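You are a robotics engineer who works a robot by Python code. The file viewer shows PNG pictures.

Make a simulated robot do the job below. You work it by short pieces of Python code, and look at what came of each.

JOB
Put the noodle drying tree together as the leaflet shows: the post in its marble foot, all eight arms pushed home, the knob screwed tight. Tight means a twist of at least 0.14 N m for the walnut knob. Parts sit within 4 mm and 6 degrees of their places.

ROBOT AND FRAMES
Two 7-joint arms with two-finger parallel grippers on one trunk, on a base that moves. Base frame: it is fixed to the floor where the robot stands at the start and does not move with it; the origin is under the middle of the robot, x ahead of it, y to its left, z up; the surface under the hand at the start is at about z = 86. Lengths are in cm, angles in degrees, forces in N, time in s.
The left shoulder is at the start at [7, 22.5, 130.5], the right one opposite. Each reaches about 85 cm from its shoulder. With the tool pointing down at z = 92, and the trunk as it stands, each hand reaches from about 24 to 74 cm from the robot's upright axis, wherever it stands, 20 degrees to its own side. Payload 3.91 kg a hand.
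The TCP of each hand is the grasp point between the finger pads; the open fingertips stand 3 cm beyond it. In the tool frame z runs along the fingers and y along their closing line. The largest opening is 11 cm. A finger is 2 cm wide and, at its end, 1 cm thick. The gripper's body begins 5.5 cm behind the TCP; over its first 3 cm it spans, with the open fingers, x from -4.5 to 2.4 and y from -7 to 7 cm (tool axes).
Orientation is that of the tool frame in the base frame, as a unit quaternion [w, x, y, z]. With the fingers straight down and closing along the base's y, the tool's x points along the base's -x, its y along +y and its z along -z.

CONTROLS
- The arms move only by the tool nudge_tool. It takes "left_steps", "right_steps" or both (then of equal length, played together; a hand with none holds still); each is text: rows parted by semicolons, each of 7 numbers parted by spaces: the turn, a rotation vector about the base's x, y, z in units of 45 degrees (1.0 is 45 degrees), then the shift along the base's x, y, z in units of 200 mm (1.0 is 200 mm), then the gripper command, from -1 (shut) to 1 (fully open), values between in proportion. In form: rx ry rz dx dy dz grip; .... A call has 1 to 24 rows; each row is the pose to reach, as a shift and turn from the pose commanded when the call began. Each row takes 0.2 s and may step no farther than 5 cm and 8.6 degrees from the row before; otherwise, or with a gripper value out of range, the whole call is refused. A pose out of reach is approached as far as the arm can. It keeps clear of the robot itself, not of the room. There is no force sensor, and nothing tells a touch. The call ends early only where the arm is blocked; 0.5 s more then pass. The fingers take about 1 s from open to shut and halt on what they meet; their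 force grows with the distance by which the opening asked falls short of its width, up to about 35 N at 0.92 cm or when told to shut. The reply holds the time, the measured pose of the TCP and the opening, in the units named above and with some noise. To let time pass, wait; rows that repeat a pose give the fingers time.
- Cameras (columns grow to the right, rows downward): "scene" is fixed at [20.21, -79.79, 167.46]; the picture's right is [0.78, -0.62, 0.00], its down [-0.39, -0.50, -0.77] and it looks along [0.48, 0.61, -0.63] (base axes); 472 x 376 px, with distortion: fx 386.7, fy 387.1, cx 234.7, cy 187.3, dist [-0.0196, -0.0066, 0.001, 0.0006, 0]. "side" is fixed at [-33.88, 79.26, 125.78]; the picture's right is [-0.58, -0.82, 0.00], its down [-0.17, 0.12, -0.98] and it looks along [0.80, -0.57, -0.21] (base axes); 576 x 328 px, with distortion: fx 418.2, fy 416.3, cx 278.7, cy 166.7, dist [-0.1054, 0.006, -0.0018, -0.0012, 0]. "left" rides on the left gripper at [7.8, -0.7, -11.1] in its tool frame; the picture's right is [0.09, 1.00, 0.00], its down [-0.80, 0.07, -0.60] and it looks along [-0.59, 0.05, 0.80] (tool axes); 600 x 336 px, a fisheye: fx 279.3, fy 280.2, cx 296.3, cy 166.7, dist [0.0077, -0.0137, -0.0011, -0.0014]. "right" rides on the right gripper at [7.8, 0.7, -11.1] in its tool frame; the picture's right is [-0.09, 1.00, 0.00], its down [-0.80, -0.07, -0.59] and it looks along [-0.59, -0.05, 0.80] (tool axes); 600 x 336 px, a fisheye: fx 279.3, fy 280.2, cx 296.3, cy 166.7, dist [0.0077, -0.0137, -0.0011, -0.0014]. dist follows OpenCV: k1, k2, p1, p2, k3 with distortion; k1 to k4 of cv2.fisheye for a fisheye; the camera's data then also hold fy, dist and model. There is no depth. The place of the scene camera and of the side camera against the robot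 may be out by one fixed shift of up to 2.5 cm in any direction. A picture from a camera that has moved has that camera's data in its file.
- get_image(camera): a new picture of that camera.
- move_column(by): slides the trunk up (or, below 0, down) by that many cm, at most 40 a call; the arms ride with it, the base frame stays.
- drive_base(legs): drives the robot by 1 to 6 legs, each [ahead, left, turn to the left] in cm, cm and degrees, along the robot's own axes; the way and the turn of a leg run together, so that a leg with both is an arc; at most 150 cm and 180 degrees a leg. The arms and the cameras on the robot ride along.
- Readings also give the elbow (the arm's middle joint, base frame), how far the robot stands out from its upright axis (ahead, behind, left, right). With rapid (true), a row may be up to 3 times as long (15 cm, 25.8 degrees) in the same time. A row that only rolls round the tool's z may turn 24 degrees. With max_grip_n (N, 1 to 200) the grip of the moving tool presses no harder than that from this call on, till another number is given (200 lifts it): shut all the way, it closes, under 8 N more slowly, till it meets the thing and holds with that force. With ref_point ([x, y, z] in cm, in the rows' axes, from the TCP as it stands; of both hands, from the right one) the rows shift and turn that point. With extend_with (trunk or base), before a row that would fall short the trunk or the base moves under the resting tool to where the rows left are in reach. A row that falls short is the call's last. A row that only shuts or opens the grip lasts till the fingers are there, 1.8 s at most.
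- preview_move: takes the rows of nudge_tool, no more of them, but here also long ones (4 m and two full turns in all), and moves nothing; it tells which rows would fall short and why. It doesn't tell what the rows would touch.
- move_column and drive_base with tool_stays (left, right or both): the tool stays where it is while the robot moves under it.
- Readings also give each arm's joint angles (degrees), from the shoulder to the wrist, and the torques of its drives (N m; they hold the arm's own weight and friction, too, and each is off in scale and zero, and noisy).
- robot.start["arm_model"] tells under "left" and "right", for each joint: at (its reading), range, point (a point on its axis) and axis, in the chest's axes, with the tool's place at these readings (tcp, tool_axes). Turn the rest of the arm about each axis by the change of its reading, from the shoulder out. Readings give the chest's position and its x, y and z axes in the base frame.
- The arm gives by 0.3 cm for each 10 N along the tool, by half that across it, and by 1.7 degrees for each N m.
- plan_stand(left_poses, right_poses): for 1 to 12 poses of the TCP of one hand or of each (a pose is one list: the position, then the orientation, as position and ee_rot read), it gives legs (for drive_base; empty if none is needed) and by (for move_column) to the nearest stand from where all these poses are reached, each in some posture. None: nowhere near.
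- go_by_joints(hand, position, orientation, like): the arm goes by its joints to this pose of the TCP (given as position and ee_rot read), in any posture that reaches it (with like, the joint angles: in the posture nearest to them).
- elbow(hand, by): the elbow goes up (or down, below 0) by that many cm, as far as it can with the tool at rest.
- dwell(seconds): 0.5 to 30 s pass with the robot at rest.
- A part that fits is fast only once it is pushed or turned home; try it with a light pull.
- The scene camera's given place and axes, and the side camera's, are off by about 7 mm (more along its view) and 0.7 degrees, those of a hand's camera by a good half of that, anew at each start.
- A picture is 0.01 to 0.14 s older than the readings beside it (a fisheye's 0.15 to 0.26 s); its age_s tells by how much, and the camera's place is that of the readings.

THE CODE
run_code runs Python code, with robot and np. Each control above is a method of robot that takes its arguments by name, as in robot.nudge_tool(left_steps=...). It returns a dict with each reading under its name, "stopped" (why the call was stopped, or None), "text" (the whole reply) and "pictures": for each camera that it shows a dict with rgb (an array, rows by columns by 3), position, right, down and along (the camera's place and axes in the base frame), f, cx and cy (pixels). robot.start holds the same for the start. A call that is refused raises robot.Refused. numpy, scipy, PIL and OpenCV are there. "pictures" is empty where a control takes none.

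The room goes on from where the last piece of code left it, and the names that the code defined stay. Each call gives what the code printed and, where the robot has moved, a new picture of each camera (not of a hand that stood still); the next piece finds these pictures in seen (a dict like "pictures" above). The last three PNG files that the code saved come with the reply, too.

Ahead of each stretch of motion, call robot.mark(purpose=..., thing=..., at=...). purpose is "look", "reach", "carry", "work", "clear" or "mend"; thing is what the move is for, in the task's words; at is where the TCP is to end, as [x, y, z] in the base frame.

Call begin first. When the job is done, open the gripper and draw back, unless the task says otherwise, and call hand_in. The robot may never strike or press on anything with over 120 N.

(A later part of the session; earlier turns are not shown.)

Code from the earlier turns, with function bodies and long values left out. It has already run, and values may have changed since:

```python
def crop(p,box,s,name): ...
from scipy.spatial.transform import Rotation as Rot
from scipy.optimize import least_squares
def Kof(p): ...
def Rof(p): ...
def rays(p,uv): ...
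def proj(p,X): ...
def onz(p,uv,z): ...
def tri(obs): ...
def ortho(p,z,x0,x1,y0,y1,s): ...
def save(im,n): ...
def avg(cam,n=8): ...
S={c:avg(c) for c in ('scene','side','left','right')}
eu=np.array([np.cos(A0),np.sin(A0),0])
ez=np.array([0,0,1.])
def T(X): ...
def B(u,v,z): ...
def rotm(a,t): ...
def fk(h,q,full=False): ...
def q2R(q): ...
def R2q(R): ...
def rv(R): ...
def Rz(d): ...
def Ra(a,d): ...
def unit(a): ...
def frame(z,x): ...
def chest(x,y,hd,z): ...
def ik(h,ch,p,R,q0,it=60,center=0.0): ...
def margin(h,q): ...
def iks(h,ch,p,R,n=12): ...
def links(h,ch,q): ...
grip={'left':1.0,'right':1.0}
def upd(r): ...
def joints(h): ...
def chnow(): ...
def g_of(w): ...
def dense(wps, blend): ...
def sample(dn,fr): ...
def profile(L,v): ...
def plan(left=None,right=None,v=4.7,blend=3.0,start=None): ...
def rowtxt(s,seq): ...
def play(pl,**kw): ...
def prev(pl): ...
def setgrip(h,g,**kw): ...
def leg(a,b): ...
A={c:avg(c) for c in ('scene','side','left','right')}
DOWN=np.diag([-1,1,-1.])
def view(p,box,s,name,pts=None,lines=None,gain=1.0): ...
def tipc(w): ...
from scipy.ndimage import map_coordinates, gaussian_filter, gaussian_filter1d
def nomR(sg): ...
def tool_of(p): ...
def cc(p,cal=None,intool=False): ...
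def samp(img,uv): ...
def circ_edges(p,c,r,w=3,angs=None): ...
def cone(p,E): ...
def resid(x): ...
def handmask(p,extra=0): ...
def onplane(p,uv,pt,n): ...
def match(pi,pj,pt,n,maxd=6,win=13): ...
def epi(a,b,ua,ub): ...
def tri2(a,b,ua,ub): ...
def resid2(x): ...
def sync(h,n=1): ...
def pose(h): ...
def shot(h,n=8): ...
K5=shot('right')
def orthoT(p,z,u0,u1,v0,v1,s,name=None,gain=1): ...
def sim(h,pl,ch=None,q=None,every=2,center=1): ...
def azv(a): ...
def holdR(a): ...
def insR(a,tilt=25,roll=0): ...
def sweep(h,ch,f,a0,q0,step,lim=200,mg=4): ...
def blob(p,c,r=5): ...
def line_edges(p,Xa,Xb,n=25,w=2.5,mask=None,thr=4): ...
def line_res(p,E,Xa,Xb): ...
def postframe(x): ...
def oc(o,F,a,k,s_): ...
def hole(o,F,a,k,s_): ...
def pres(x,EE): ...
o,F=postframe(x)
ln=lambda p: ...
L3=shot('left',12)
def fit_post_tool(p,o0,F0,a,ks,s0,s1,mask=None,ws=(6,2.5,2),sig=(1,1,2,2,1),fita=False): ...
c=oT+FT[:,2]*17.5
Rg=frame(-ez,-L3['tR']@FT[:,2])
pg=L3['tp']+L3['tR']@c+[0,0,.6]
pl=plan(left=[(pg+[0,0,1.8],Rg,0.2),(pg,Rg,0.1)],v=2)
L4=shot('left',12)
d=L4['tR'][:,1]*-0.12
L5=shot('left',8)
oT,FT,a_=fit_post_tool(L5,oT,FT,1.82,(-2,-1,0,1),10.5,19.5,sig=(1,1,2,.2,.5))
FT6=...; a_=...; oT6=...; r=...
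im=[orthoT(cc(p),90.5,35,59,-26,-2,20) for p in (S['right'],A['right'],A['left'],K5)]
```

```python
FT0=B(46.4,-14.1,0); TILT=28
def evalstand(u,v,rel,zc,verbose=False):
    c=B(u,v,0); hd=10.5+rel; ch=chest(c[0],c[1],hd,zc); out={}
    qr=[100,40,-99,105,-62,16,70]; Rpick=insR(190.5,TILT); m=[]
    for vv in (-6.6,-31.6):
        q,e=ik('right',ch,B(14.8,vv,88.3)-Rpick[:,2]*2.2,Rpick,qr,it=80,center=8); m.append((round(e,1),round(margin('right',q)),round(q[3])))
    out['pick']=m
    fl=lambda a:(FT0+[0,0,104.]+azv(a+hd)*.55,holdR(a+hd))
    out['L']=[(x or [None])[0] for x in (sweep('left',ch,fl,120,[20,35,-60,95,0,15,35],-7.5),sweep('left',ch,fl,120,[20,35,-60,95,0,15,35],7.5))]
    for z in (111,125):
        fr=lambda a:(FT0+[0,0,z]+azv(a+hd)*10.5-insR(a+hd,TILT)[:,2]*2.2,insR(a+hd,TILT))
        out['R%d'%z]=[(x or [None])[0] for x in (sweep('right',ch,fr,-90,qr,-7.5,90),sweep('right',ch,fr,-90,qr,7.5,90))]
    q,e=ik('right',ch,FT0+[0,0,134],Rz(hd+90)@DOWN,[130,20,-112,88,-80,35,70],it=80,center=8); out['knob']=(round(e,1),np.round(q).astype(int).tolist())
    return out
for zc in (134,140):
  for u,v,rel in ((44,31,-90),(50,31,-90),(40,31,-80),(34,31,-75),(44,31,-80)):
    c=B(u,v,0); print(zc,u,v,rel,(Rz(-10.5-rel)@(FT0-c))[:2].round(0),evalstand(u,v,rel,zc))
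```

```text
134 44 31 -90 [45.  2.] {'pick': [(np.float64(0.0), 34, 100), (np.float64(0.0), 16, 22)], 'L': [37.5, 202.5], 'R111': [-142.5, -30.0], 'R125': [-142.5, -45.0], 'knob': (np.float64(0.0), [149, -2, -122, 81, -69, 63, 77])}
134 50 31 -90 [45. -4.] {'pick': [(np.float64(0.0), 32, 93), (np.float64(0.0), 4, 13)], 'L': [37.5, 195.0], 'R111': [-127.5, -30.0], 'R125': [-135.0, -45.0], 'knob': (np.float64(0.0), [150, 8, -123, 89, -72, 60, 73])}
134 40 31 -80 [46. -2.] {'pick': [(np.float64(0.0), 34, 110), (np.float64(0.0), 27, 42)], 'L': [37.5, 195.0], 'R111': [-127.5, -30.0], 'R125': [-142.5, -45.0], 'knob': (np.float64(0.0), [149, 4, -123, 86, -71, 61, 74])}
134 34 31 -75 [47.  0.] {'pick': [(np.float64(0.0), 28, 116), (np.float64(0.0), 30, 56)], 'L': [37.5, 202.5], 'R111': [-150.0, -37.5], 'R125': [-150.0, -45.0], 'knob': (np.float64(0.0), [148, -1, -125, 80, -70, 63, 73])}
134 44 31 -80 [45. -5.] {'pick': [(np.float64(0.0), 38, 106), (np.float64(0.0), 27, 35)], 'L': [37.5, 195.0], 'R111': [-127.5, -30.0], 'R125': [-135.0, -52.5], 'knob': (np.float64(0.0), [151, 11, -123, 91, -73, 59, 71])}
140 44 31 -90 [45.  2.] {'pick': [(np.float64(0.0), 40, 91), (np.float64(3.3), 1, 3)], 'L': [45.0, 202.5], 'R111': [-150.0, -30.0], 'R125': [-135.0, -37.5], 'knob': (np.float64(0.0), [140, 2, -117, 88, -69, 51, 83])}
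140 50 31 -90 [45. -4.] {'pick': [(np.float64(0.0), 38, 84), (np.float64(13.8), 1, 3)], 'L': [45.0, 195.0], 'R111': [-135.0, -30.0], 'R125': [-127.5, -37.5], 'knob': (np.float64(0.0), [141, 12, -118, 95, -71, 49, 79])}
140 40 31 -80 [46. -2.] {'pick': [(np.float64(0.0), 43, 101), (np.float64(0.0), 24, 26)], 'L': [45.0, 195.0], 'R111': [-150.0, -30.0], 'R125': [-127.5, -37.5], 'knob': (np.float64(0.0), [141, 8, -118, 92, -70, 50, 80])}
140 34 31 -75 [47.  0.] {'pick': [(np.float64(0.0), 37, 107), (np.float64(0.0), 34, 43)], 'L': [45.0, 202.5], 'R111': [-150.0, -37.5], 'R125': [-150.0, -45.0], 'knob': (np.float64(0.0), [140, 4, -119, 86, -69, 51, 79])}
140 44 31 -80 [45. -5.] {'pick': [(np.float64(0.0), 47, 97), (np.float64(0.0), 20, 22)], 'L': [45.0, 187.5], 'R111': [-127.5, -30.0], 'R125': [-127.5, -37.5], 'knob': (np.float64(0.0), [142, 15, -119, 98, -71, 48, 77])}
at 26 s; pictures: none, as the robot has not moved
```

```python
def curbase():
    ch=chnow(); return (*(ch[0]-ch[1][:,0]*.5)[:2],np.degrees(np.arctan2(ch[1][1,0],ch[1][0,0])))
cur=curbase(); w1=(*B(-32,31,0)[:2],10.5-60); w2=(*B(36,32,0)[:2],10.5-76)
legs=[leg(cur,w1),leg(w1,w2)]; print(legs)
r=upd(robot.drive_base(legs=legs)); print(r['text']); print(T(np.r_[curbase()[:2],0]),curbase()[2]-10.5,T(pose('left')[0]),T(pose('right')[0]))
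R1=shot('right',12); L7=shot('left',8)
oT7,FT7,a_=fit_post_tool(L7,oT6,FT6,1.82,(-2,-1,0,1),10.5,19.5,sig=(1,1,2,2,.5))
orthoT(cc(R1),90.3,36,57,-25,-3,40,'a.png');
```

```text
[[-83.63, 58.63, -10.61], [24.63, 63.63, -16.0]]
t: 35.0
left_position: [147.6, 62.58, 118.09]
left_ee_rot: [-0.002, 0.753, 0.658, 0.0]
left_opening: 3.77
left_joint angles: [-54.0, 135.9, 1.4, 53.3, -47.8, 54.5, 67.7]
left_joint torques: [17.0, 7.54, 2.99, -8.54, -0.22, -0.14, -0.06]
left_elbow: [119.52, 77.62, 151.15]
right_position: [68.81, 40.48, 124.1]
right_ee_rot: [-0.002, 0.384, 0.923, 0.0]
right_opening: 3.38
right_joint angles: [137.3, 47.9, -120.6, 129.4, -75.9, 27.1, 147.0]
right_joint torques: [12.47, -0.86, 5.36, -4.02, -0.12, -0.01, -0.06]
right_elbow: [39.71, 43.73, 155.21]
trunk travel left (down, up): [-89.7, 4.3]
robot x, y, heading: [69.38, 82.27, -64.7]
stands out: [56.3, 26.5, 68.2, 50.8]
chest position: [69.99, 82.0, 140.05]
chest axes: [[0.4268, -0.9043, -0.0049], [0.9043, 0.4268, -0.0023], [0.0042, -0.0034, 1.0]]
[35.29 33.58  0.  ] -75.23454397179256 [108.23  -0.16 118.07] [ 26.63  -7.35 124.17]
fit [ 0.02 -0.   -0.02  0.12  0.1   0.  ] [24, 25, 25, 24] 0.13286197237682912
at 35 s; pictures: scene, right, left, side, a.png
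```

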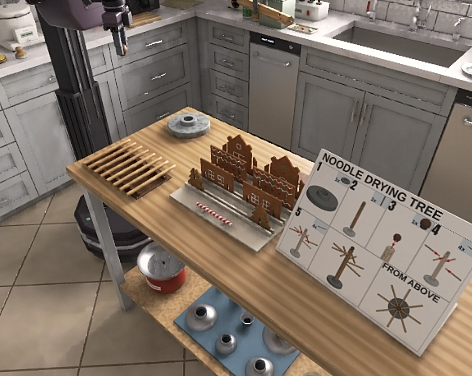

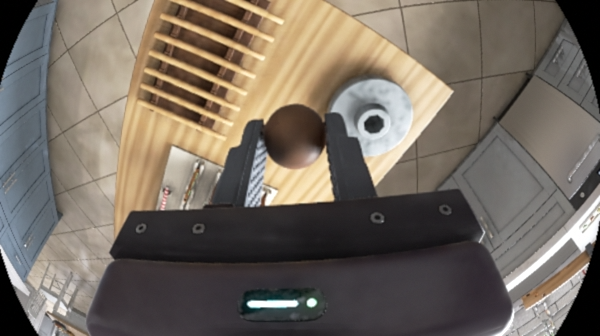

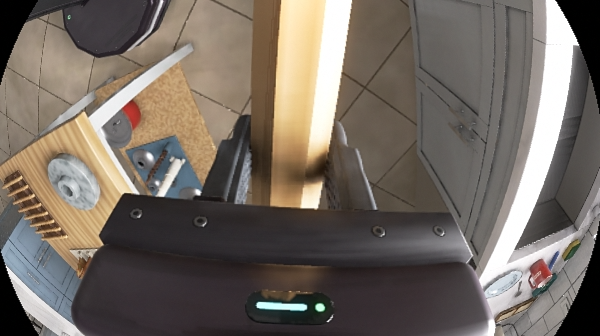

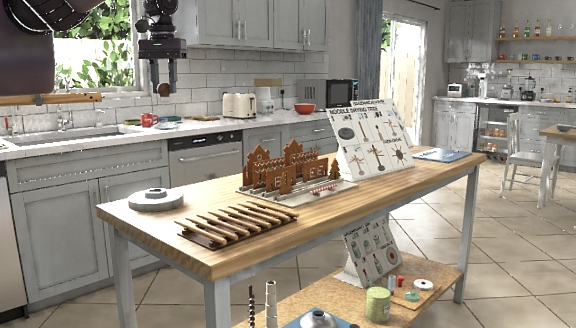

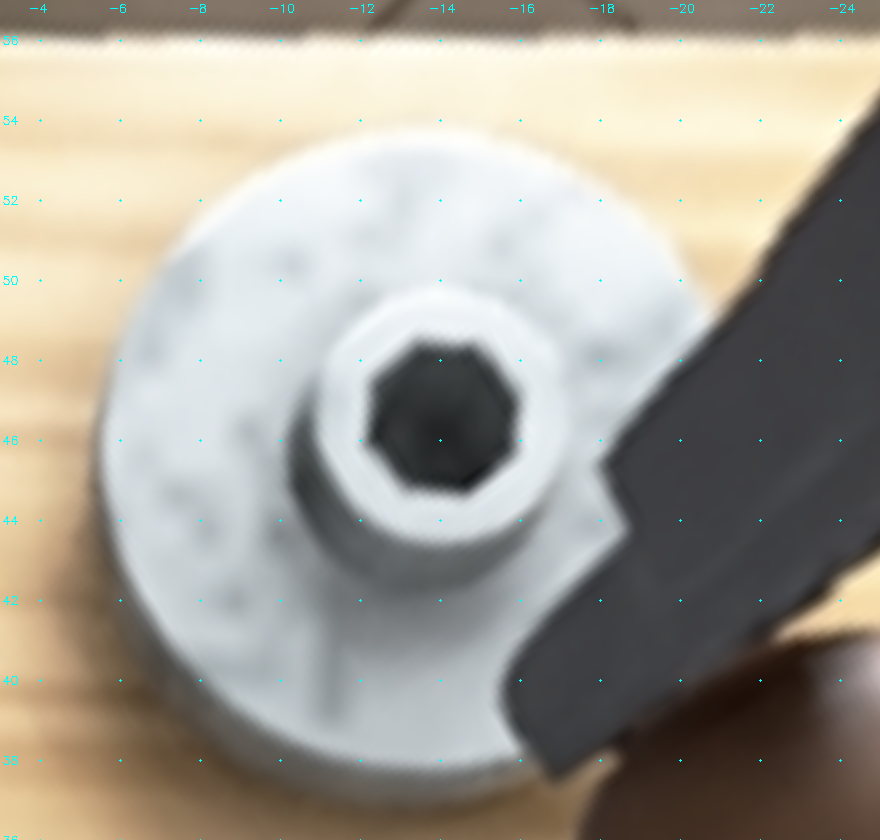

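```python
def octv(c,a,phi): return np.array([c+azv(phi+22.5+45*k)*a/np.cos(np.pi/8) for k in range(9)])
def oct_edges(p,c,a,phi,w=2.5,ks=range(8),mask=None):
    V=octv(c,a,phi); out=[]
    for k in ks:
        E=[]
        for f in (.3,.4,.5,.6,.7):
            X=V[k]+(V[k+1]-V[k])*f; uv=proj(p,[X,X+(V[k+1]-V[k])*.01]); d=unit(uv[1]-uv[0]); nr=np.array([-d[1],d[0]]); t=np.arange(-w,w+.01,.1)
            if mask is not None and not mask[int(uv[0,1]),int(uv[0,0])]: continue
            pr=samp(p['rgb'],uv[0]+t[:,None]*nr); g=np.linalg.norm(gaussian_filter1d(pr,5,axis=0,order=1,mode='nearest'),axis=1); i=g.argmax()
            if 2<i<len(t)-3: E.append(uv[0]+t[i]*nr)
        out.append((k,np.array(E).reshape(-1,2)))
    return out
x=np.r_[B(46.55,-14.1,90.3),1.92,6.]
vs=[cc(R1),cc(L7),cc(S['right']),cc(A['right'])]; wt=[.3,1,1,1.2]
for it in range(3):
    EE=[oct_edges(p,x[:3],x[3],x[4]) for p in vs]
    def f(x):
        V=octv(x[:3],x[3],x[4]); return np.concatenate([line_res(p,E,V[k],V[k+1])/w for p,ee,w in zip(vs,EE,wt) for k,E in ee])
    rr=least_squares(f,x,loss='soft_l1'); x=rr.x; print(T(x[:3]),x[3:],np.median(np.abs(rr.fun)))
SK=x.copy()
view(R1,(345,95,405,155),14,'a.png',lines=[proj(cc(R1),octv(x[:3],x[3],x[4]))]);
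ch=chnow(); hd=curbase()[2]; aH=SK[4]+90; print(aH-hd)
Rh=holdR(aH); ph=np.r_[SK[:2],SK[2]+5+17.5]+azv(aH)*.53
for q in iks('left',ch,ph,Rh,14)[:5]: print(q.round(),T(links('left',ch,q)[3]))
q1,e=ik('left',ch,ph,Rh,[10,35,-60,105,40,0,25],it=80,center=4); print(q1,e)
q0=joints('left')
for f in np.linspace(0,1,11):
    q=q0+(q1-q0)*f; p,R=fk('left',q); p=ch[1]@p+ch[0]; R=ch[1]@R
    print('%.1f'%f,'tcp',T(p).round(),'bot',T(p+R[:,0]*17.5).round(),'top',T(p-R[:,0]*23).round(),'elb',T(links('left',ch,q)[3]).round())
```

```text
[ 46.66 -14.13  90.13] [1.86 3.47] 0.3136076920225402
[ 46.65 -14.12  90.14] [1.86 4.8 ] 0.33251172039846993
[ 46.65 -14.12  90.14] [1.86 4.5 ] 0.33289263833819005
159.2373876386783
[ 17.  30. -74. 110.  50. -17.  18.] [ 73.74  27.98 114.41]
[ -6.  18. -47. 112.  28.  -8.   4.] [ 65.67  36.25 111.03]
[  95.   -4. -140.  107.  -72. -100. -148.] [ 62.94   2.78 140.86]
[  6.56  26.4  -62.15 111.34  41.83 -12.54  12.76] 1.688263438040754e-06
0.0 tcp [108.   0. 118.] bot [113.  17. 118.] top [101. -21. 118.] elb [ 84.  20. 151.]
0.1 tcp [111.   7. 114.] bot [118.  23. 112.] top [103. -14. 115.] elb [ 86.  25. 150.]
0.2 tcp [111.  12. 107.] bot [118.  28. 104.] top [101.  -8. 111.] elb [ 88.  30. 148.]
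0.3 tcp [108.  15. 101.] bot [116.  29.  95.] top [ 97.  -4. 108.] elb [ 88.  35. 144.]
0.4 tcp [101.  14.  94.] bot [110.  27.  86.] top [ 90.  -3. 105.] elb [ 88.  39. 139.]
0.5 tcp [93. 11. 90.] bot [101.  22.  79.] top [ 82.  -4. 103.] elb [ 87.  41. 134.]
0.6 tcp [83.  5. 88.] bot [91. 14. 75.] top [ 73.  -6. 105.] elb [ 85.  41. 129.]
0.7 tcp [73. -1. 90.] bot [79.  6. 75.] top [ 64. -10. 110.] elb [ 82.  41. 124.]
0.8 tcp [63. -7. 95.] bot [68. -3. 79.] top [ 57. -12. 117.] elb [ 79.  39. 119.]
0.9 tcp [ 54. -11. 103.] bot [ 57. -10.  86.] top [ 51. -14. 126.] elb [ 75.  36. 115.]
1.0 tcp [ 47. -14. 113.] bot [ 47. -14.  95.] top [ 47. -14. 136.] elb [ 71.  32. 113.]
at 35 s; pictures: a.png
```

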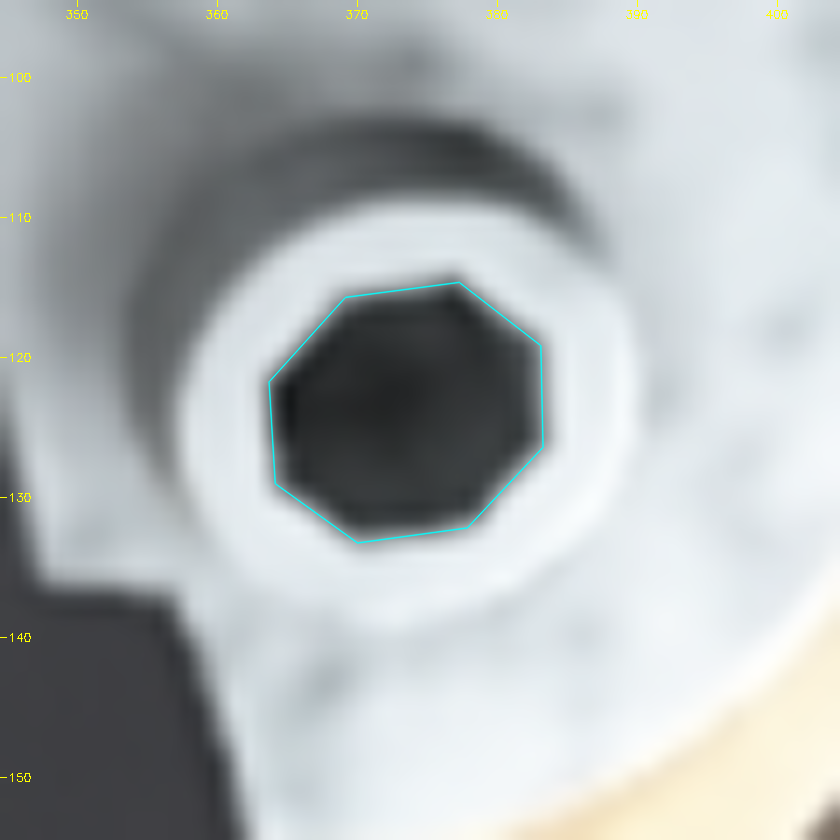

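```python
p0,R0=pose('left')
prev(plan(left=[(B(78,-8,120),holdR(hd+110)),(ph,Rh)]))
res=[]
for (u,v) in ((95,-10),(85,-15),(75,-15),(65,-15),(85,-5),(75,-5)):
  for z in (120,128):
    for a_h in (100,130,160):
      pp=B(u,v,z); RR=holdR(hd+a_h); qq=None
      for seed in ([70,70,-90,90,0,20,60],[40,50,-70,100,20,10,40]):
        q,e=ik('left',ch,pp,RR,seed,it=50)
        if e>.1 or margin('left',q)<8: continue
        Z=[(ch[1]@fk('left',q0+(q-q0)*f)[0]+ch[0]) for f in np.linspace(0,1,11)]; Z=np.array(Z)
        dev=np.max(np.linalg.norm(np.cross(Z-Z[0],unit(Z[-1]-Z[0])),axis=1))
        res.append((round(min(Z[0,2],Z[-1,2])-Z[:,2].min(),1),round(dev,1),u,v,z,a_h,q.round().astype(int).tolist()))
for x_ in sorted(res)[:12]: print(x_)
```

```text
20 rows; left hand would fall short: row 12, 13, 14, 15, 16, 17, 18, 19, 20 (row 12: joint 1 at its end (1 is at the shoulder); short by 1.4 cm and 4.0 degrees; another posture of the arm reaches the last pose; with extend_with the robot looks for a place from which the rows are in reach)
(np.float64(0.0), np.float64(4.9), 85, -5, 128, 130, [34, 99, -66, 100, 34, 46, 93])
(np.float64(0.0), np.float64(5.2), 95, -10, 128, 160, [31, 96, -60, 97, 30, 17, 92])
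(np.float64(0.0), np.float64(6.9), 75, -5, 128, 100, [45, 87, -62, 98, 5, 69, 76])
(np.float64(0.0), np.float64(8.1), 85, -5, 128, 160, [60, 107, -93, 121, 31, 8, 81])
(np.float64(0.0), np.float64(8.5), 95, -10, 128, 130, [42, 82, -58, 72, 15, 62, 88])
(np.float64(0.0), np.float64(10.0), 75, -5, 128, 100, [68, 87, -87, 98, 9, 69, 79])
(np.float64(0.0), np.float64(10.0), 95, -10, 128, 160, [62, 95, -88, 97, 26, 18, 89])
(np.float64(0.0), np.float64(10.1), 85, -5, 128, 130, [65, 98, -91, 101, 25, 48, 88])
(np.float64(0.0), np.float64(10.3), 85, -5, 128, 100, [56, 82, -70, 78, -3, 85, 73])
(np.float64(0.0), np.float64(10.3), 85, -5, 128, 100, [57, 82, -73, 78, 5, 85, 79])
(np.float64(0.0), np.float64(11.4), 95, -10, 128, 130, [61, 82, -82, 70, 27, 61, 97])
(np.float64(0.3), np.float64(5.4), 85, -15, 128, 130, [44, 80, -58, 87, 8, 46, 81])
at 35 s; pictures: scene, side
```

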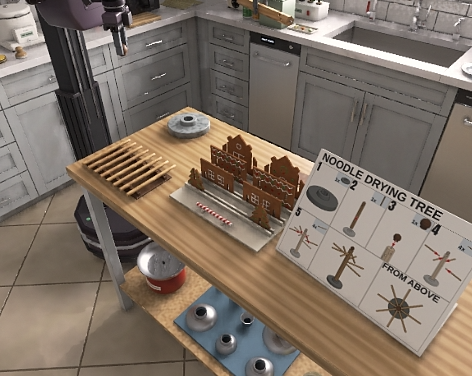

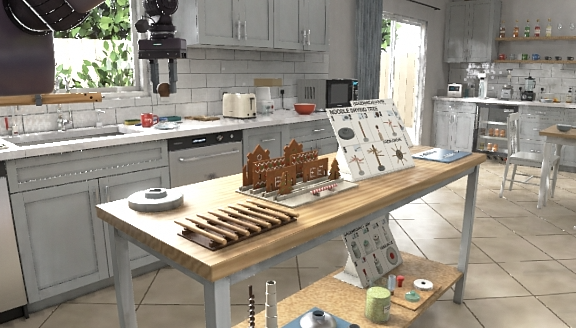

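```python
robot.mark(purpose='carry',thing='post',at=[round(SK[0],1),round(SK[1],1),104])
r=upd(robot.go_by_joints(hand='left',position=B(85,-15,127).tolist(),orientation=R2q(holdR(hd+130)),like=[44,80,-58,87,8,46,81])); print(r['text'])
L8=shot('left',8); oT8,FT8,a_=fit_post_tool(L8,oT7,FT7,1.82,(-2,-1,0,1),10.5,19.5,sig=(1,1,2,2,.5)); print(oT8+FT8[:,2]*17.5,FT8.round(3).tolist())
pl=plan(left=[(ph+eu*8+[0,0,4],holdR(aH-5)),(ph,Rh)]); prev(pl); sim('left',pl)
```

```text
t: 39.9
left_position: [127.58, 43.65, 126.88]
left_ee_rot: [-0.381, -0.593, -0.384, 0.597]
left_opening: 3.77
left_joint angles: [35.0, 79.8, -49.6, 87.6, 6.8, 45.8, 79.2]
left_joint torques: [12.2, 10.79, 11.43, 1.19, 2.09, 0.19, 0.0]
left_elbow: [121.42, 93.23, 135.35]
right_position: [68.61, 40.44, 124.12]
right_ee_rot: [-0.001, 0.384, 0.923, 0.0]
right_opening: 3.38
right_joint angles: [137.0, 47.9, -120.8, 129.4, -75.7, 26.8, 147.0]
right_joint torques: [11.48, -2.62, 5.97, -3.82, 0.04, 0.01, -0.05]
right_elbow: [39.39, 43.61, 155.21]
trunk travel left (down, up): [-89.7, 4.3]
robot x, y, heading: [69.39, 82.27, -64.7]
stands out: [63.9, 26.5, 57.8, 50.9]
chest position: [69.9, 81.94, 140.4]
chest axes: [[0.4266, -0.9044, -0.0038], [0.9044, 0.4266, -0.0013], [0.0028, -0.0029, 1.0]]
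fit [-0.   -0.01  0.04 -0.12  0.18 -0.  ] [24, 24, 25, 25] 0.10962463549200231
[ 0.06 -0.03  0.51] [[0.008, -0.002, -1.0], [-0.016, -1.0, 0.002], [-1.0, 0.016, -0.008]]
10 rows; every row is in reach
0 e0.00 [ 32  80 -50  92  10  40  79] elb [ 88.  35. 135.] wr [ 93.   1. 126.] tcp [ 83. -15. 126.]
2 e0.00 [ 26  80 -53 109  17  18  72] elb [ 88.  36. 135.] wr [ 82.   3. 123.] tcp [ 74. -14. 123.]
4 e0.00 [ 22  70 -57 119  23  -1  58] elb [ 87.  34. 130.] wr [ 71.   4. 120.] tcp [ 65. -14. 120.]
6 e0.00 [ 18  52 -64 120  34 -15  37] elb [ 82.  32. 122.] wr [ 60.   5. 117.] tcp [ 56. -14. 117.]
8 e0.00 [ 14  33 -69 113  46 -16  20] elb [ 75.  29. 115.] wr [ 51.   5. 113.] tcp [ 48. -14. 113.]
9 e0.00 [ 13  29 -70 110  48 -15  17] elb [ 73.  29. 114.] wr [ 49.   5. 113.] tcp [ 47. -14. 113.]
at 40 s; pictures: scene, left, side
```

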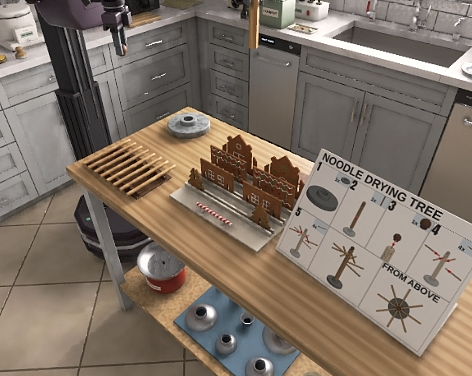

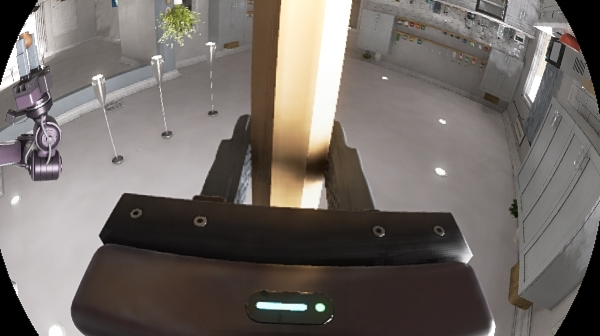

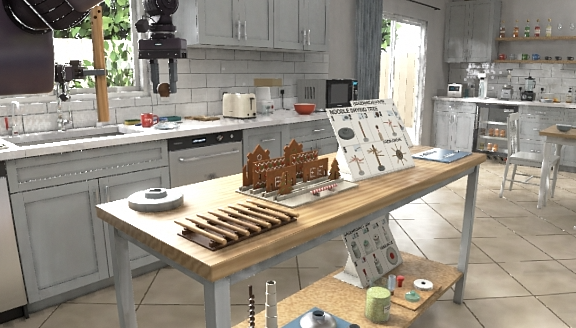

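```python
PA=1.9
oT8,FT8,a_=fit_post_tool(L8,oT8,FT8,1.88,(-2,-1,0,1),10.5,19.5,sig=(1,1,2,2,.5)); print(oT8+FT8[:,2]*17.5,FT8.round(3).tolist())
# post frame: z up, x = face towards the hand
Fw=frame(ez,azv(aH)); Rh=Fw@FT8.T; ph=np.r_[SK[:2],SK[2]+2.0]-Rh@oT8
pl=plan(left=[(ph+eu*7+[0,0,7],Rz(-5)@Rh),(ph+[0,0,2.5],Rh),(ph,Rh)]); r=play(pl)
R2=shot('right',16); L9=shot('left',8)
o=L9['tp']+L9['tR']@oT8; F=L9['tR']@FT8
view(R2,(335,75,435,160),11,'a.png',lines=[proj(cc(R2),octv(SK[:3],SK[3],SK[4]))]+[proj(cc(R2),[oc(o,F,PA,k,t) for t in np.linspace(0,12,8)]) for k in (-1,0,1,2,3)]);
view(R2,(335,75,435,160),11,'b.png');
```

```text
fit [-0.38 -0.01  0.    0.03  0.09 -0.  ] [23, 24, 25, 25] 0.13161744882892026
[ 0.06 -0.02  0.89] [[0.009, -0.002, -1.0], [-0.018, -1.0, 0.002], [-1.0, 0.018, -0.009]]
left T [ 46.55 -13.16 109.78] err [-0.23  0.03  0.08] [ 0.7  -0.28 -0.01] open 3.77 q [ 16.7  31.3 -76.4 107.8  50.8 -14.4  20.7] elb [ 73.85  28.49 114.68]
at 43 s; pictures: scene, left, side, a.png, b.png
```

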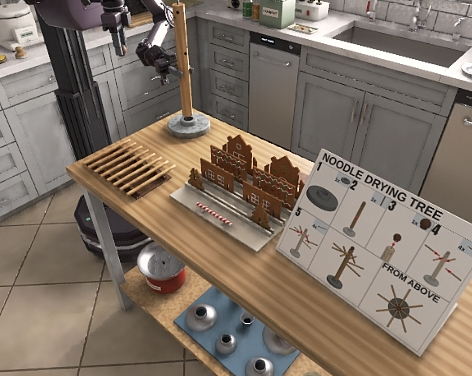

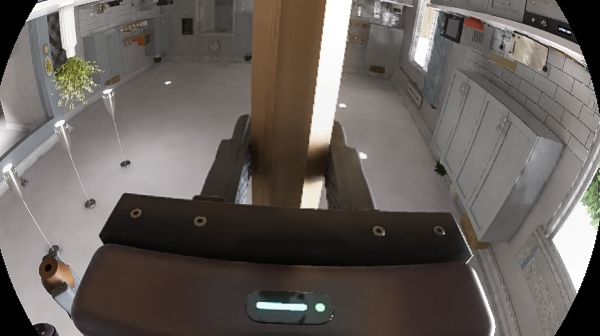

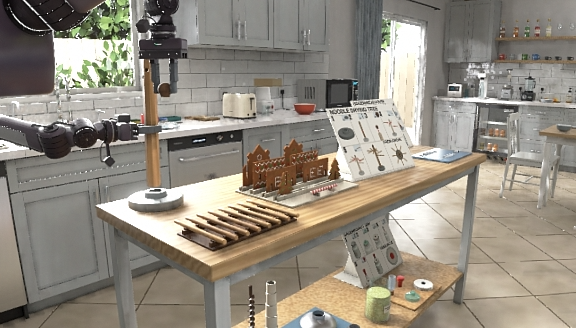

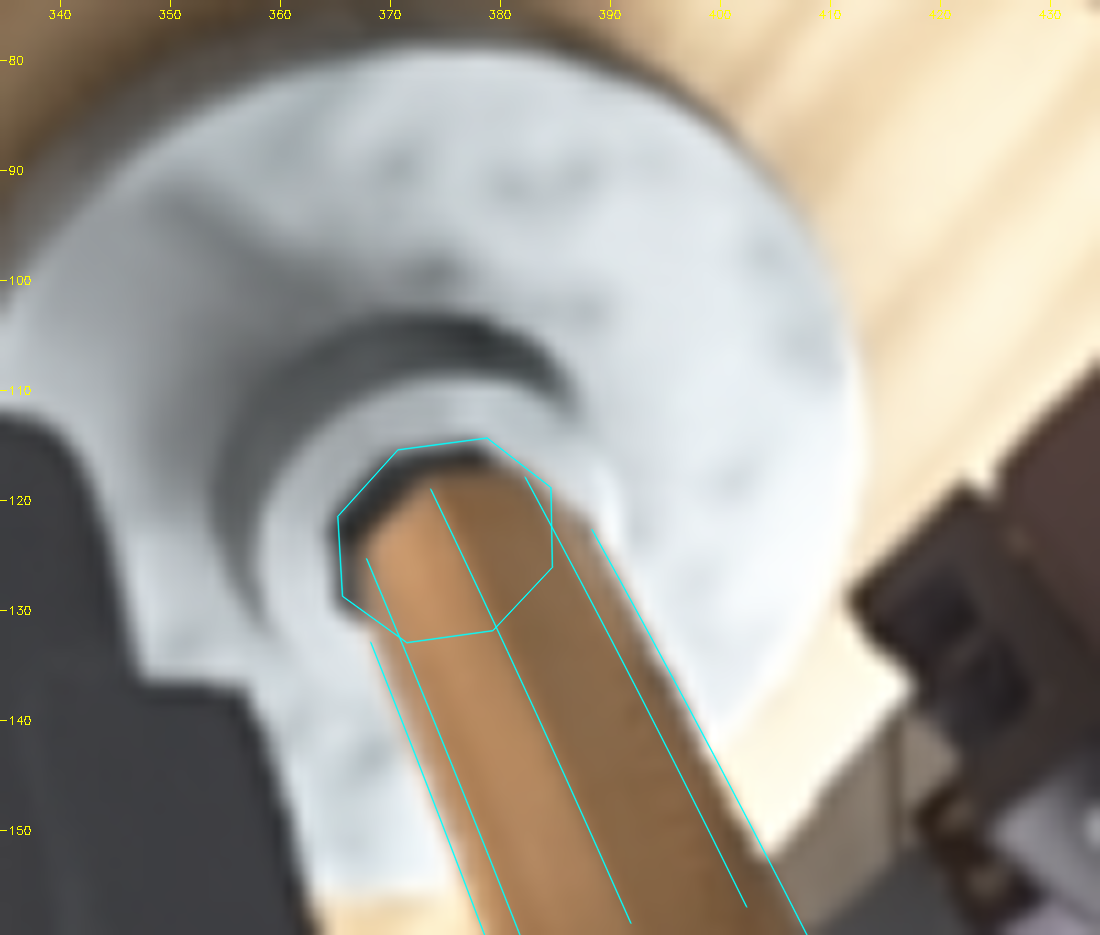

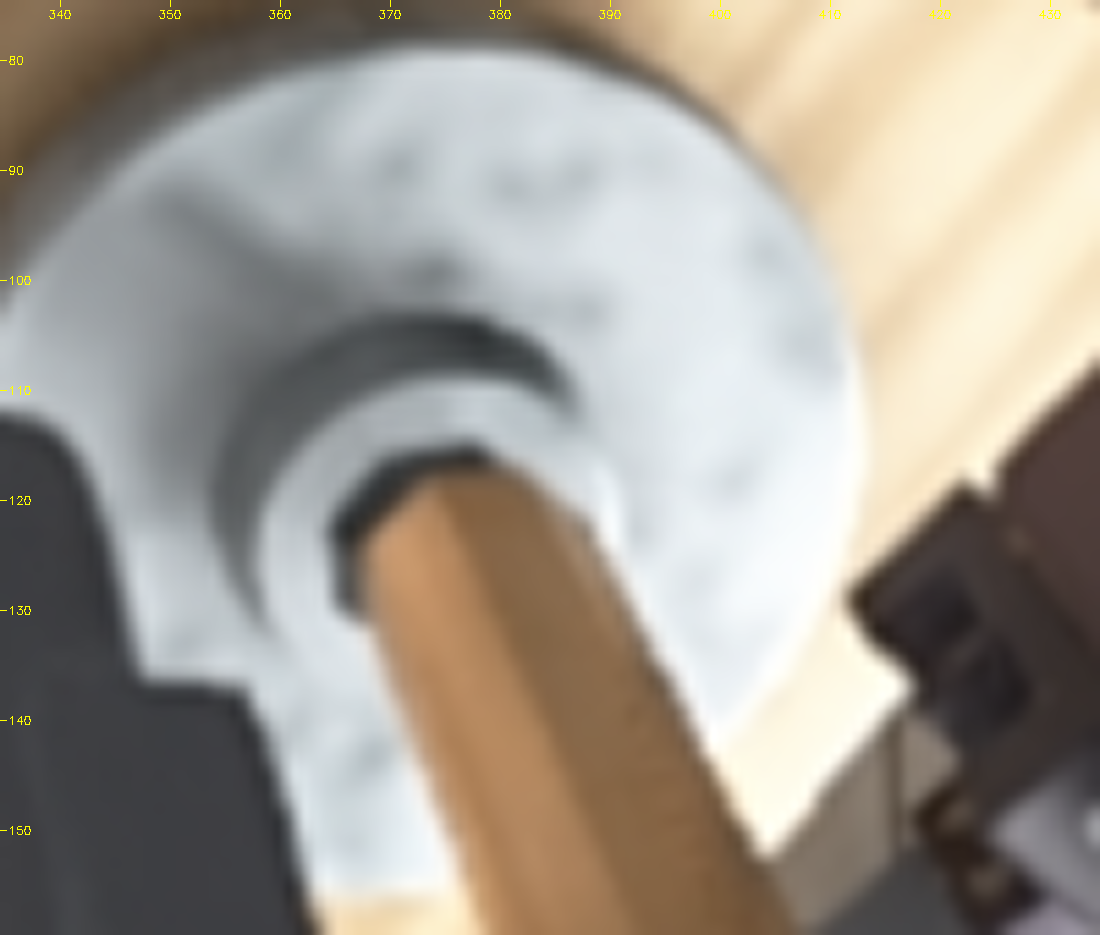

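```python
Rv=Rz(10.5-15)@DOWN; pv=B(36,-25,99)
robot.mark(purpose='look',thing='post and marble foot',at=pv.round(1).tolist())
pl=plan(right=[(B(31,-20,110),Rz(10.5-28)@DOWN),(pv,Rv)]); prev(pl); sim('right',pl,every=4); r=play(pl)
R3=shot('right',16); L9b=shot('left',4)
uv=proj(cc(R3),SK[:3])[0]; print(uv,L9b['tp'],L9['tp'])
bx=(int(uv[0])-50,int(uv[1])-45,int(uv[0])+80,int(uv[1])+75)
view(R3,bx,8,'a.png',lines=[proj(cc(R3),octv(SK[:3],SK[3],SK[4]))]+[proj(cc(R3),[oc(o,F,PA,k,t) for t in np.linspace(0,12,8)]) for k in (0,1,2,3)]);
view(R3,bx,8,'b.png');
```

```text
9 rows; every row is in reach
0 e0.00 [ 133   45 -122  125  -74   24  142] elb [ -0.  -1. 154.] wr [ 27.  -9. 141.] tcp [ 27.  -9. 122.]
4 e0.00 [ 110   31 -125   95  -64   15  106] elb [  8.  -7. 148.] wr [ 31. -20. 129.] tcp [ 31. -20. 110.]
8 e0.00 [  90   15 -124   64  -59   14   83] elb [ 16.  -9. 139.] wr [ 36. -25. 118.] tcp [ 36. -25.  99.]
right T [ 35.85 -25.07  99.09] err [-0.14 -0.1   0.09] [-0.34  0.03 -0.06] open 3.38 q [  91.2   16.6 -124.2   67.4  -58.4   13.    84. ] elb [ 15.77  -9.03 139.77]
[441.71 161.36] [ 89.4   38.58 109.77] [ 89.37  38.54 109.78]
at 45 s; pictures: scene, right, side, a.png, b.png
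```

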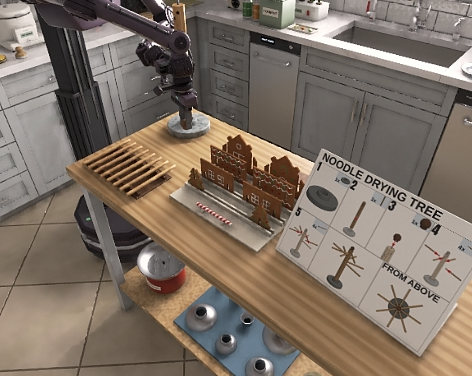

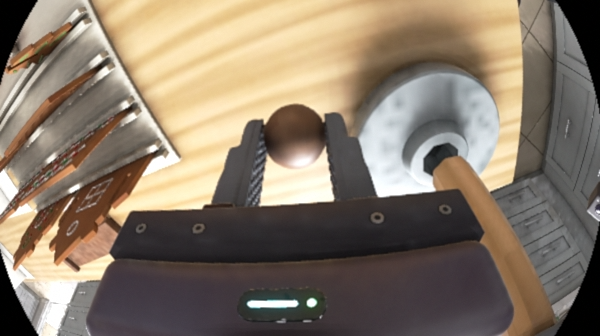

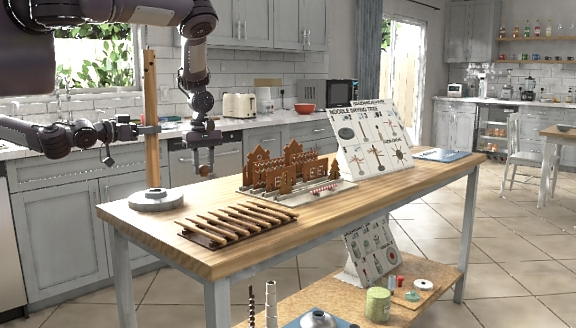

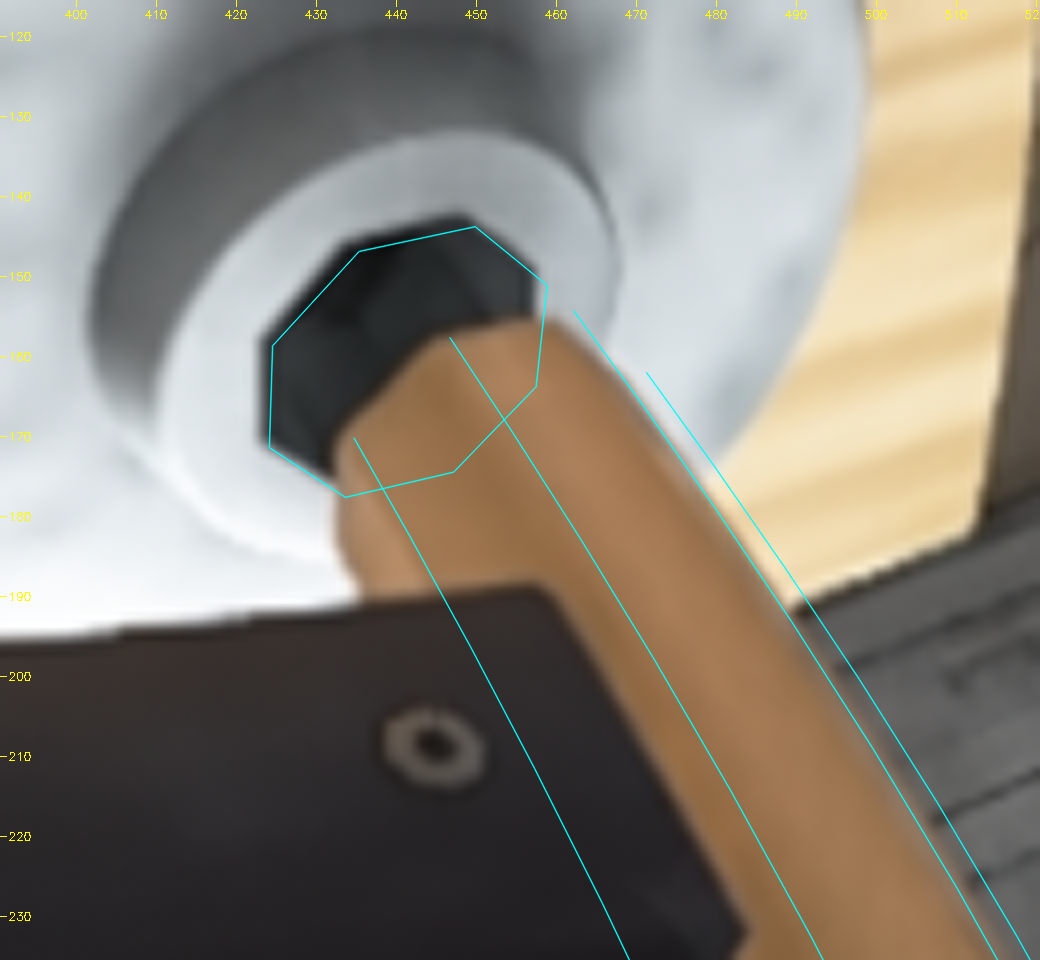

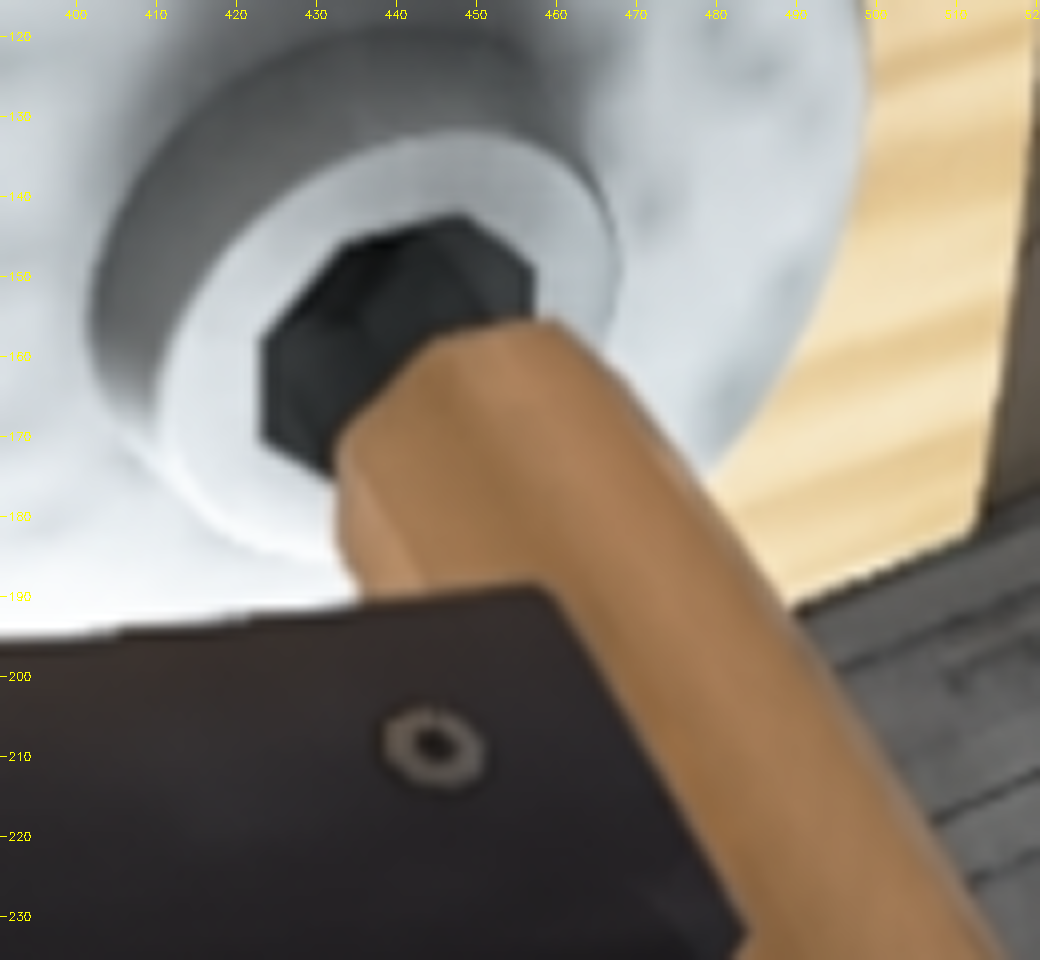

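```python
def nudged(p,d):
    q=dict(p); q['position']=p['position']+d; return q
def edge_pts(p,Xa,Xb,fs,w=2.0,sg=5,along=(0,)):
    E=[]
    for f in fs:
        X=Xa+(Xb-Xa)*f; uv=proj(p,[X,X+(Xb-Xa)*.01]); d=unit(uv[1]-uv[0]); nr=np.array([-d[1],d[0]]); t=np.arange(-w,w+.01,.1)
        pr=np.mean([samp(p['rgb'],uv[0]+k*d+t[:,None]*nr) for k in along],0); g=np.linalg.norm(gaussian_filter1d(pr,sg,axis=0,order=1,mode='nearest'),axis=1); i=g.argmax()
        if 2<i<len(t)-3: E.append(uv[0]+t[i]*nr)
    return np.array(E).reshape(-1,2)
F9=L9['tR']@FT8; o9=L9['tp']+L9['tR']@oT8
def mdl(x):
    sk=x[:3]; o=sk+x[5:8]; F=Rot.from_rotvec(np.radians(x[8:11])).as_matrix()@F9; return sk,o,F
def segs(x,name):
    sk,o,F=mdl(x); V=octv(sk,x[3],x[4]); out=[]
    so={'R1':range(8),'R2':(1,2,3),'R3':(2,3,4,5,6)}[name]
    for k in so: out.append((V[k],V[k+1],np.linspace(.25,.75,6)))
    if name!='R1':
        for k in {'R2':(1,2,3),'R3':(2,3,4)}[name]: out.append((oc(o,F,x[12],k-1,0),oc(o,F,x[12],k,0),np.linspace(.25,.75,6)))
        for k,s0,s1 in {'R2':((-1,2,13),(3,2,13),(1,2,13)),'R3':((0,2,13),)}[name]: out.append((oc(o,F,x[11],k,s0),oc(o,F,x[11],k,s1),np.linspace(0,1,8)))
    return out
x=np.r_[SK[:3],1.88,SK[4],o9-SK[:3]+[0,0,0],0,0,0,1.9,1.8,np.zeros(9)]
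cams={'R1':cc(R1),'R2':cc(R2),'R3':cc(R3)}
x[19:22]=SK[:3]-onz(cams['R3'],[(440.2,160.0)],SK[2])[0]
def camx(x,n): i=13+3*list(cams).index(n); return nudged(cams[n],x[i:i+3])
def draw(x):
    for n,bx,s_,fn in (('R2',(350,100,410,165),14,'a.png'),('R3',(410,130,500,200),12,'b.png')):
        p=camx(x,n); view(p,bx,s_,fn,lines=[proj(p,[a_+(b_-a_)*t for t in np.linspace(0,1,6)]) for a_,b_,_ in segs(x,n)])
draw(x)
```

```text
at 45 s; pictures: a.png, b.png
```

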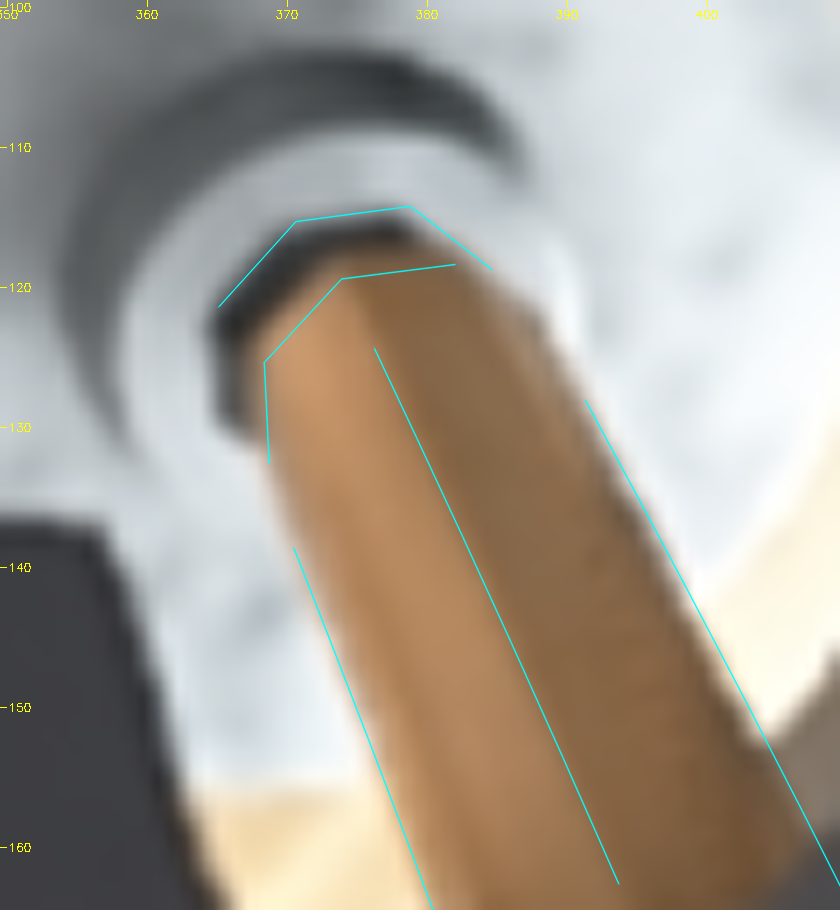

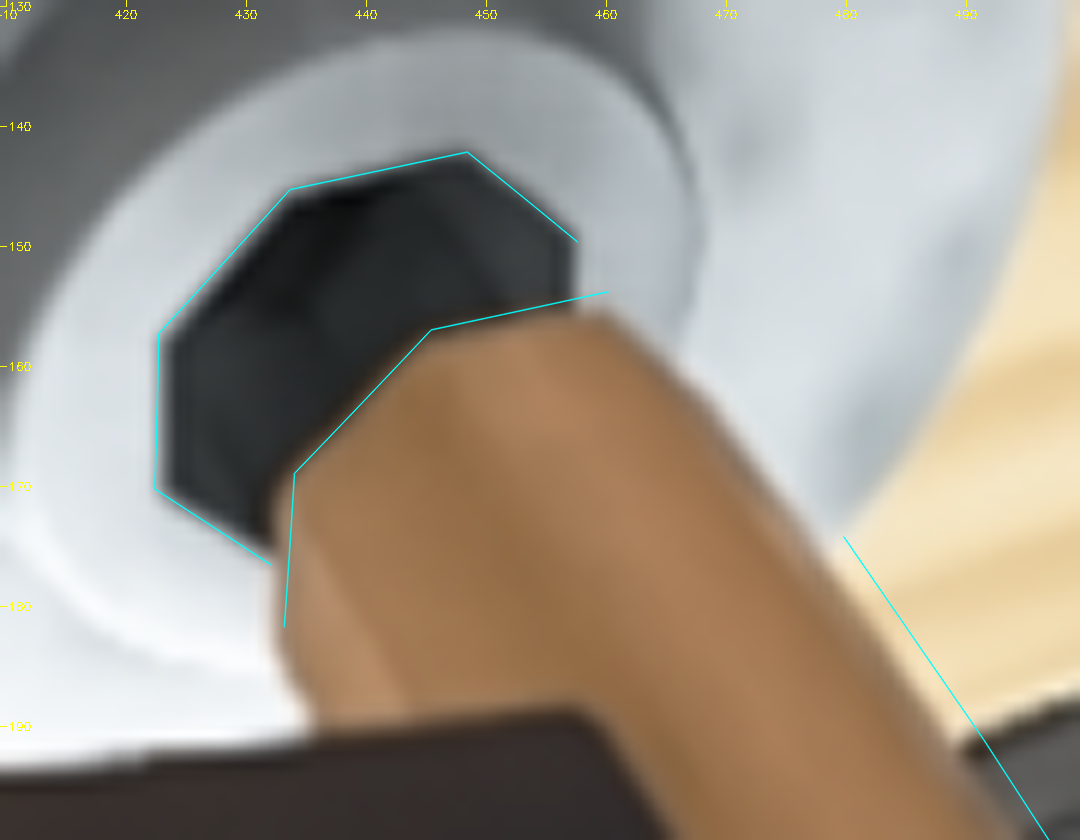

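```python
def segs(x,name):
    sk,o,F=mdl(x); V=octv(sk,x[3],x[4]); out=[]
    so={'R1':range(8),'R2':(2,3,4),'R3':(2,3,4,5,6)}[name]
    for k in so: out.append((V[k],V[k+1],np.linspace(.25,.75,6)))
    if name!='R1':
        for k in {'R2':(0,1,2),'R3':(1,2,3,4)}[name]: out.append((oc(o,F,x[12],k-1,0),oc(o,F,x[12],k,0),np.linspace(.25,.75,6)))
        for k,s0,s1 in {'R2':((-1,4,13),(3,4,13),(1,4,13)),'R3':((0,4,13),)}[name]: out.append((oc(o,F,x[11],k,s0),oc(o,F,x[11],k,s1),np.linspace(0,1,8)))
    return out
x[5:8]+=[-.1,0,0]
for it in range(4):
    EE={n:[edge_pts(camx(x,n),a_,b_,fs,w=2.5 if it<2 else 1.6) for a_,b_,fs in segs(x,n)] for n in cams}
    def f(x):
        r=[line_res(camx(x,n),E,a_,b_)/.4 for n in cams for E,(a_,b_,_) in zip(EE[n],segs(x,n))]
        return np.concatenate(r+[x[13:22]/.2,(x[13:16]-x[16:19])/.1,x[8:11]/[.4,.4,1],[(x[11]-1.88)/.05,(x[2]-SK[2])/.2]])
    rr=least_squares(f,x,loss='soft_l1'); x=rr.x
print(x[:5],x[5:8],x[8:11],x[11:13],x[13:],np.median(np.abs(rr.fun))*.4); print(np.sqrt(np.diag(np.linalg.inv(rr.jac.T@rr.jac)))[3:13])
sk,o,F=mdl(x); print('post yaw',np.degrees(np.arctan2(F[1,0],F[0,0]))-90,'axis',F[:,2].round(4).tolist(),'kin offset',o9-SK[:3])
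draw(x); X3=x.copy()
p=camx(x,'R3')
for s_ in (.5,1,1.5,2,3,4,6,8,10,12): print(s_,line_res(p,edge_pts(p,oc(o,F,x[11],0,s_),oc(o,F,x[11],0,s_+.2),[0,1],w=3),oc(o,F,x[11],0,0),oc(o,F,x[11],0,20)),end=';')
```

```text
[89.49 37.55 90.14  1.87  6.13] [0.16 0.28 1.83] [ 0.2  -0.67 -0.18] [1.86 1.86] [-0.15 -0.06  0.01  0.05 -0.04  0.08  0.08  0.12 -0.08] 0.108884348442688
[0.01 1.52 0.06 0.04 0.08 0.16 0.26 0.58 0.02 0.03]
post yaw 4.326627209213967 axis [-0.0166, -0.0157, 0.9997] kin offset [-0.15  0.25  2.07]
0.5 [0.49 0.39];1 [0.39 0.39];1.5 [0.19 0.19];2 [0.39 0.49];3 [0.1  0.29];4 [ 0.19 -2.32];6 [0.19 0.19];8 [0.09 0.09];10 [-0.    0.09];12 [0.19 0.37];
at 45 s; pictures: a.png, b.png
```

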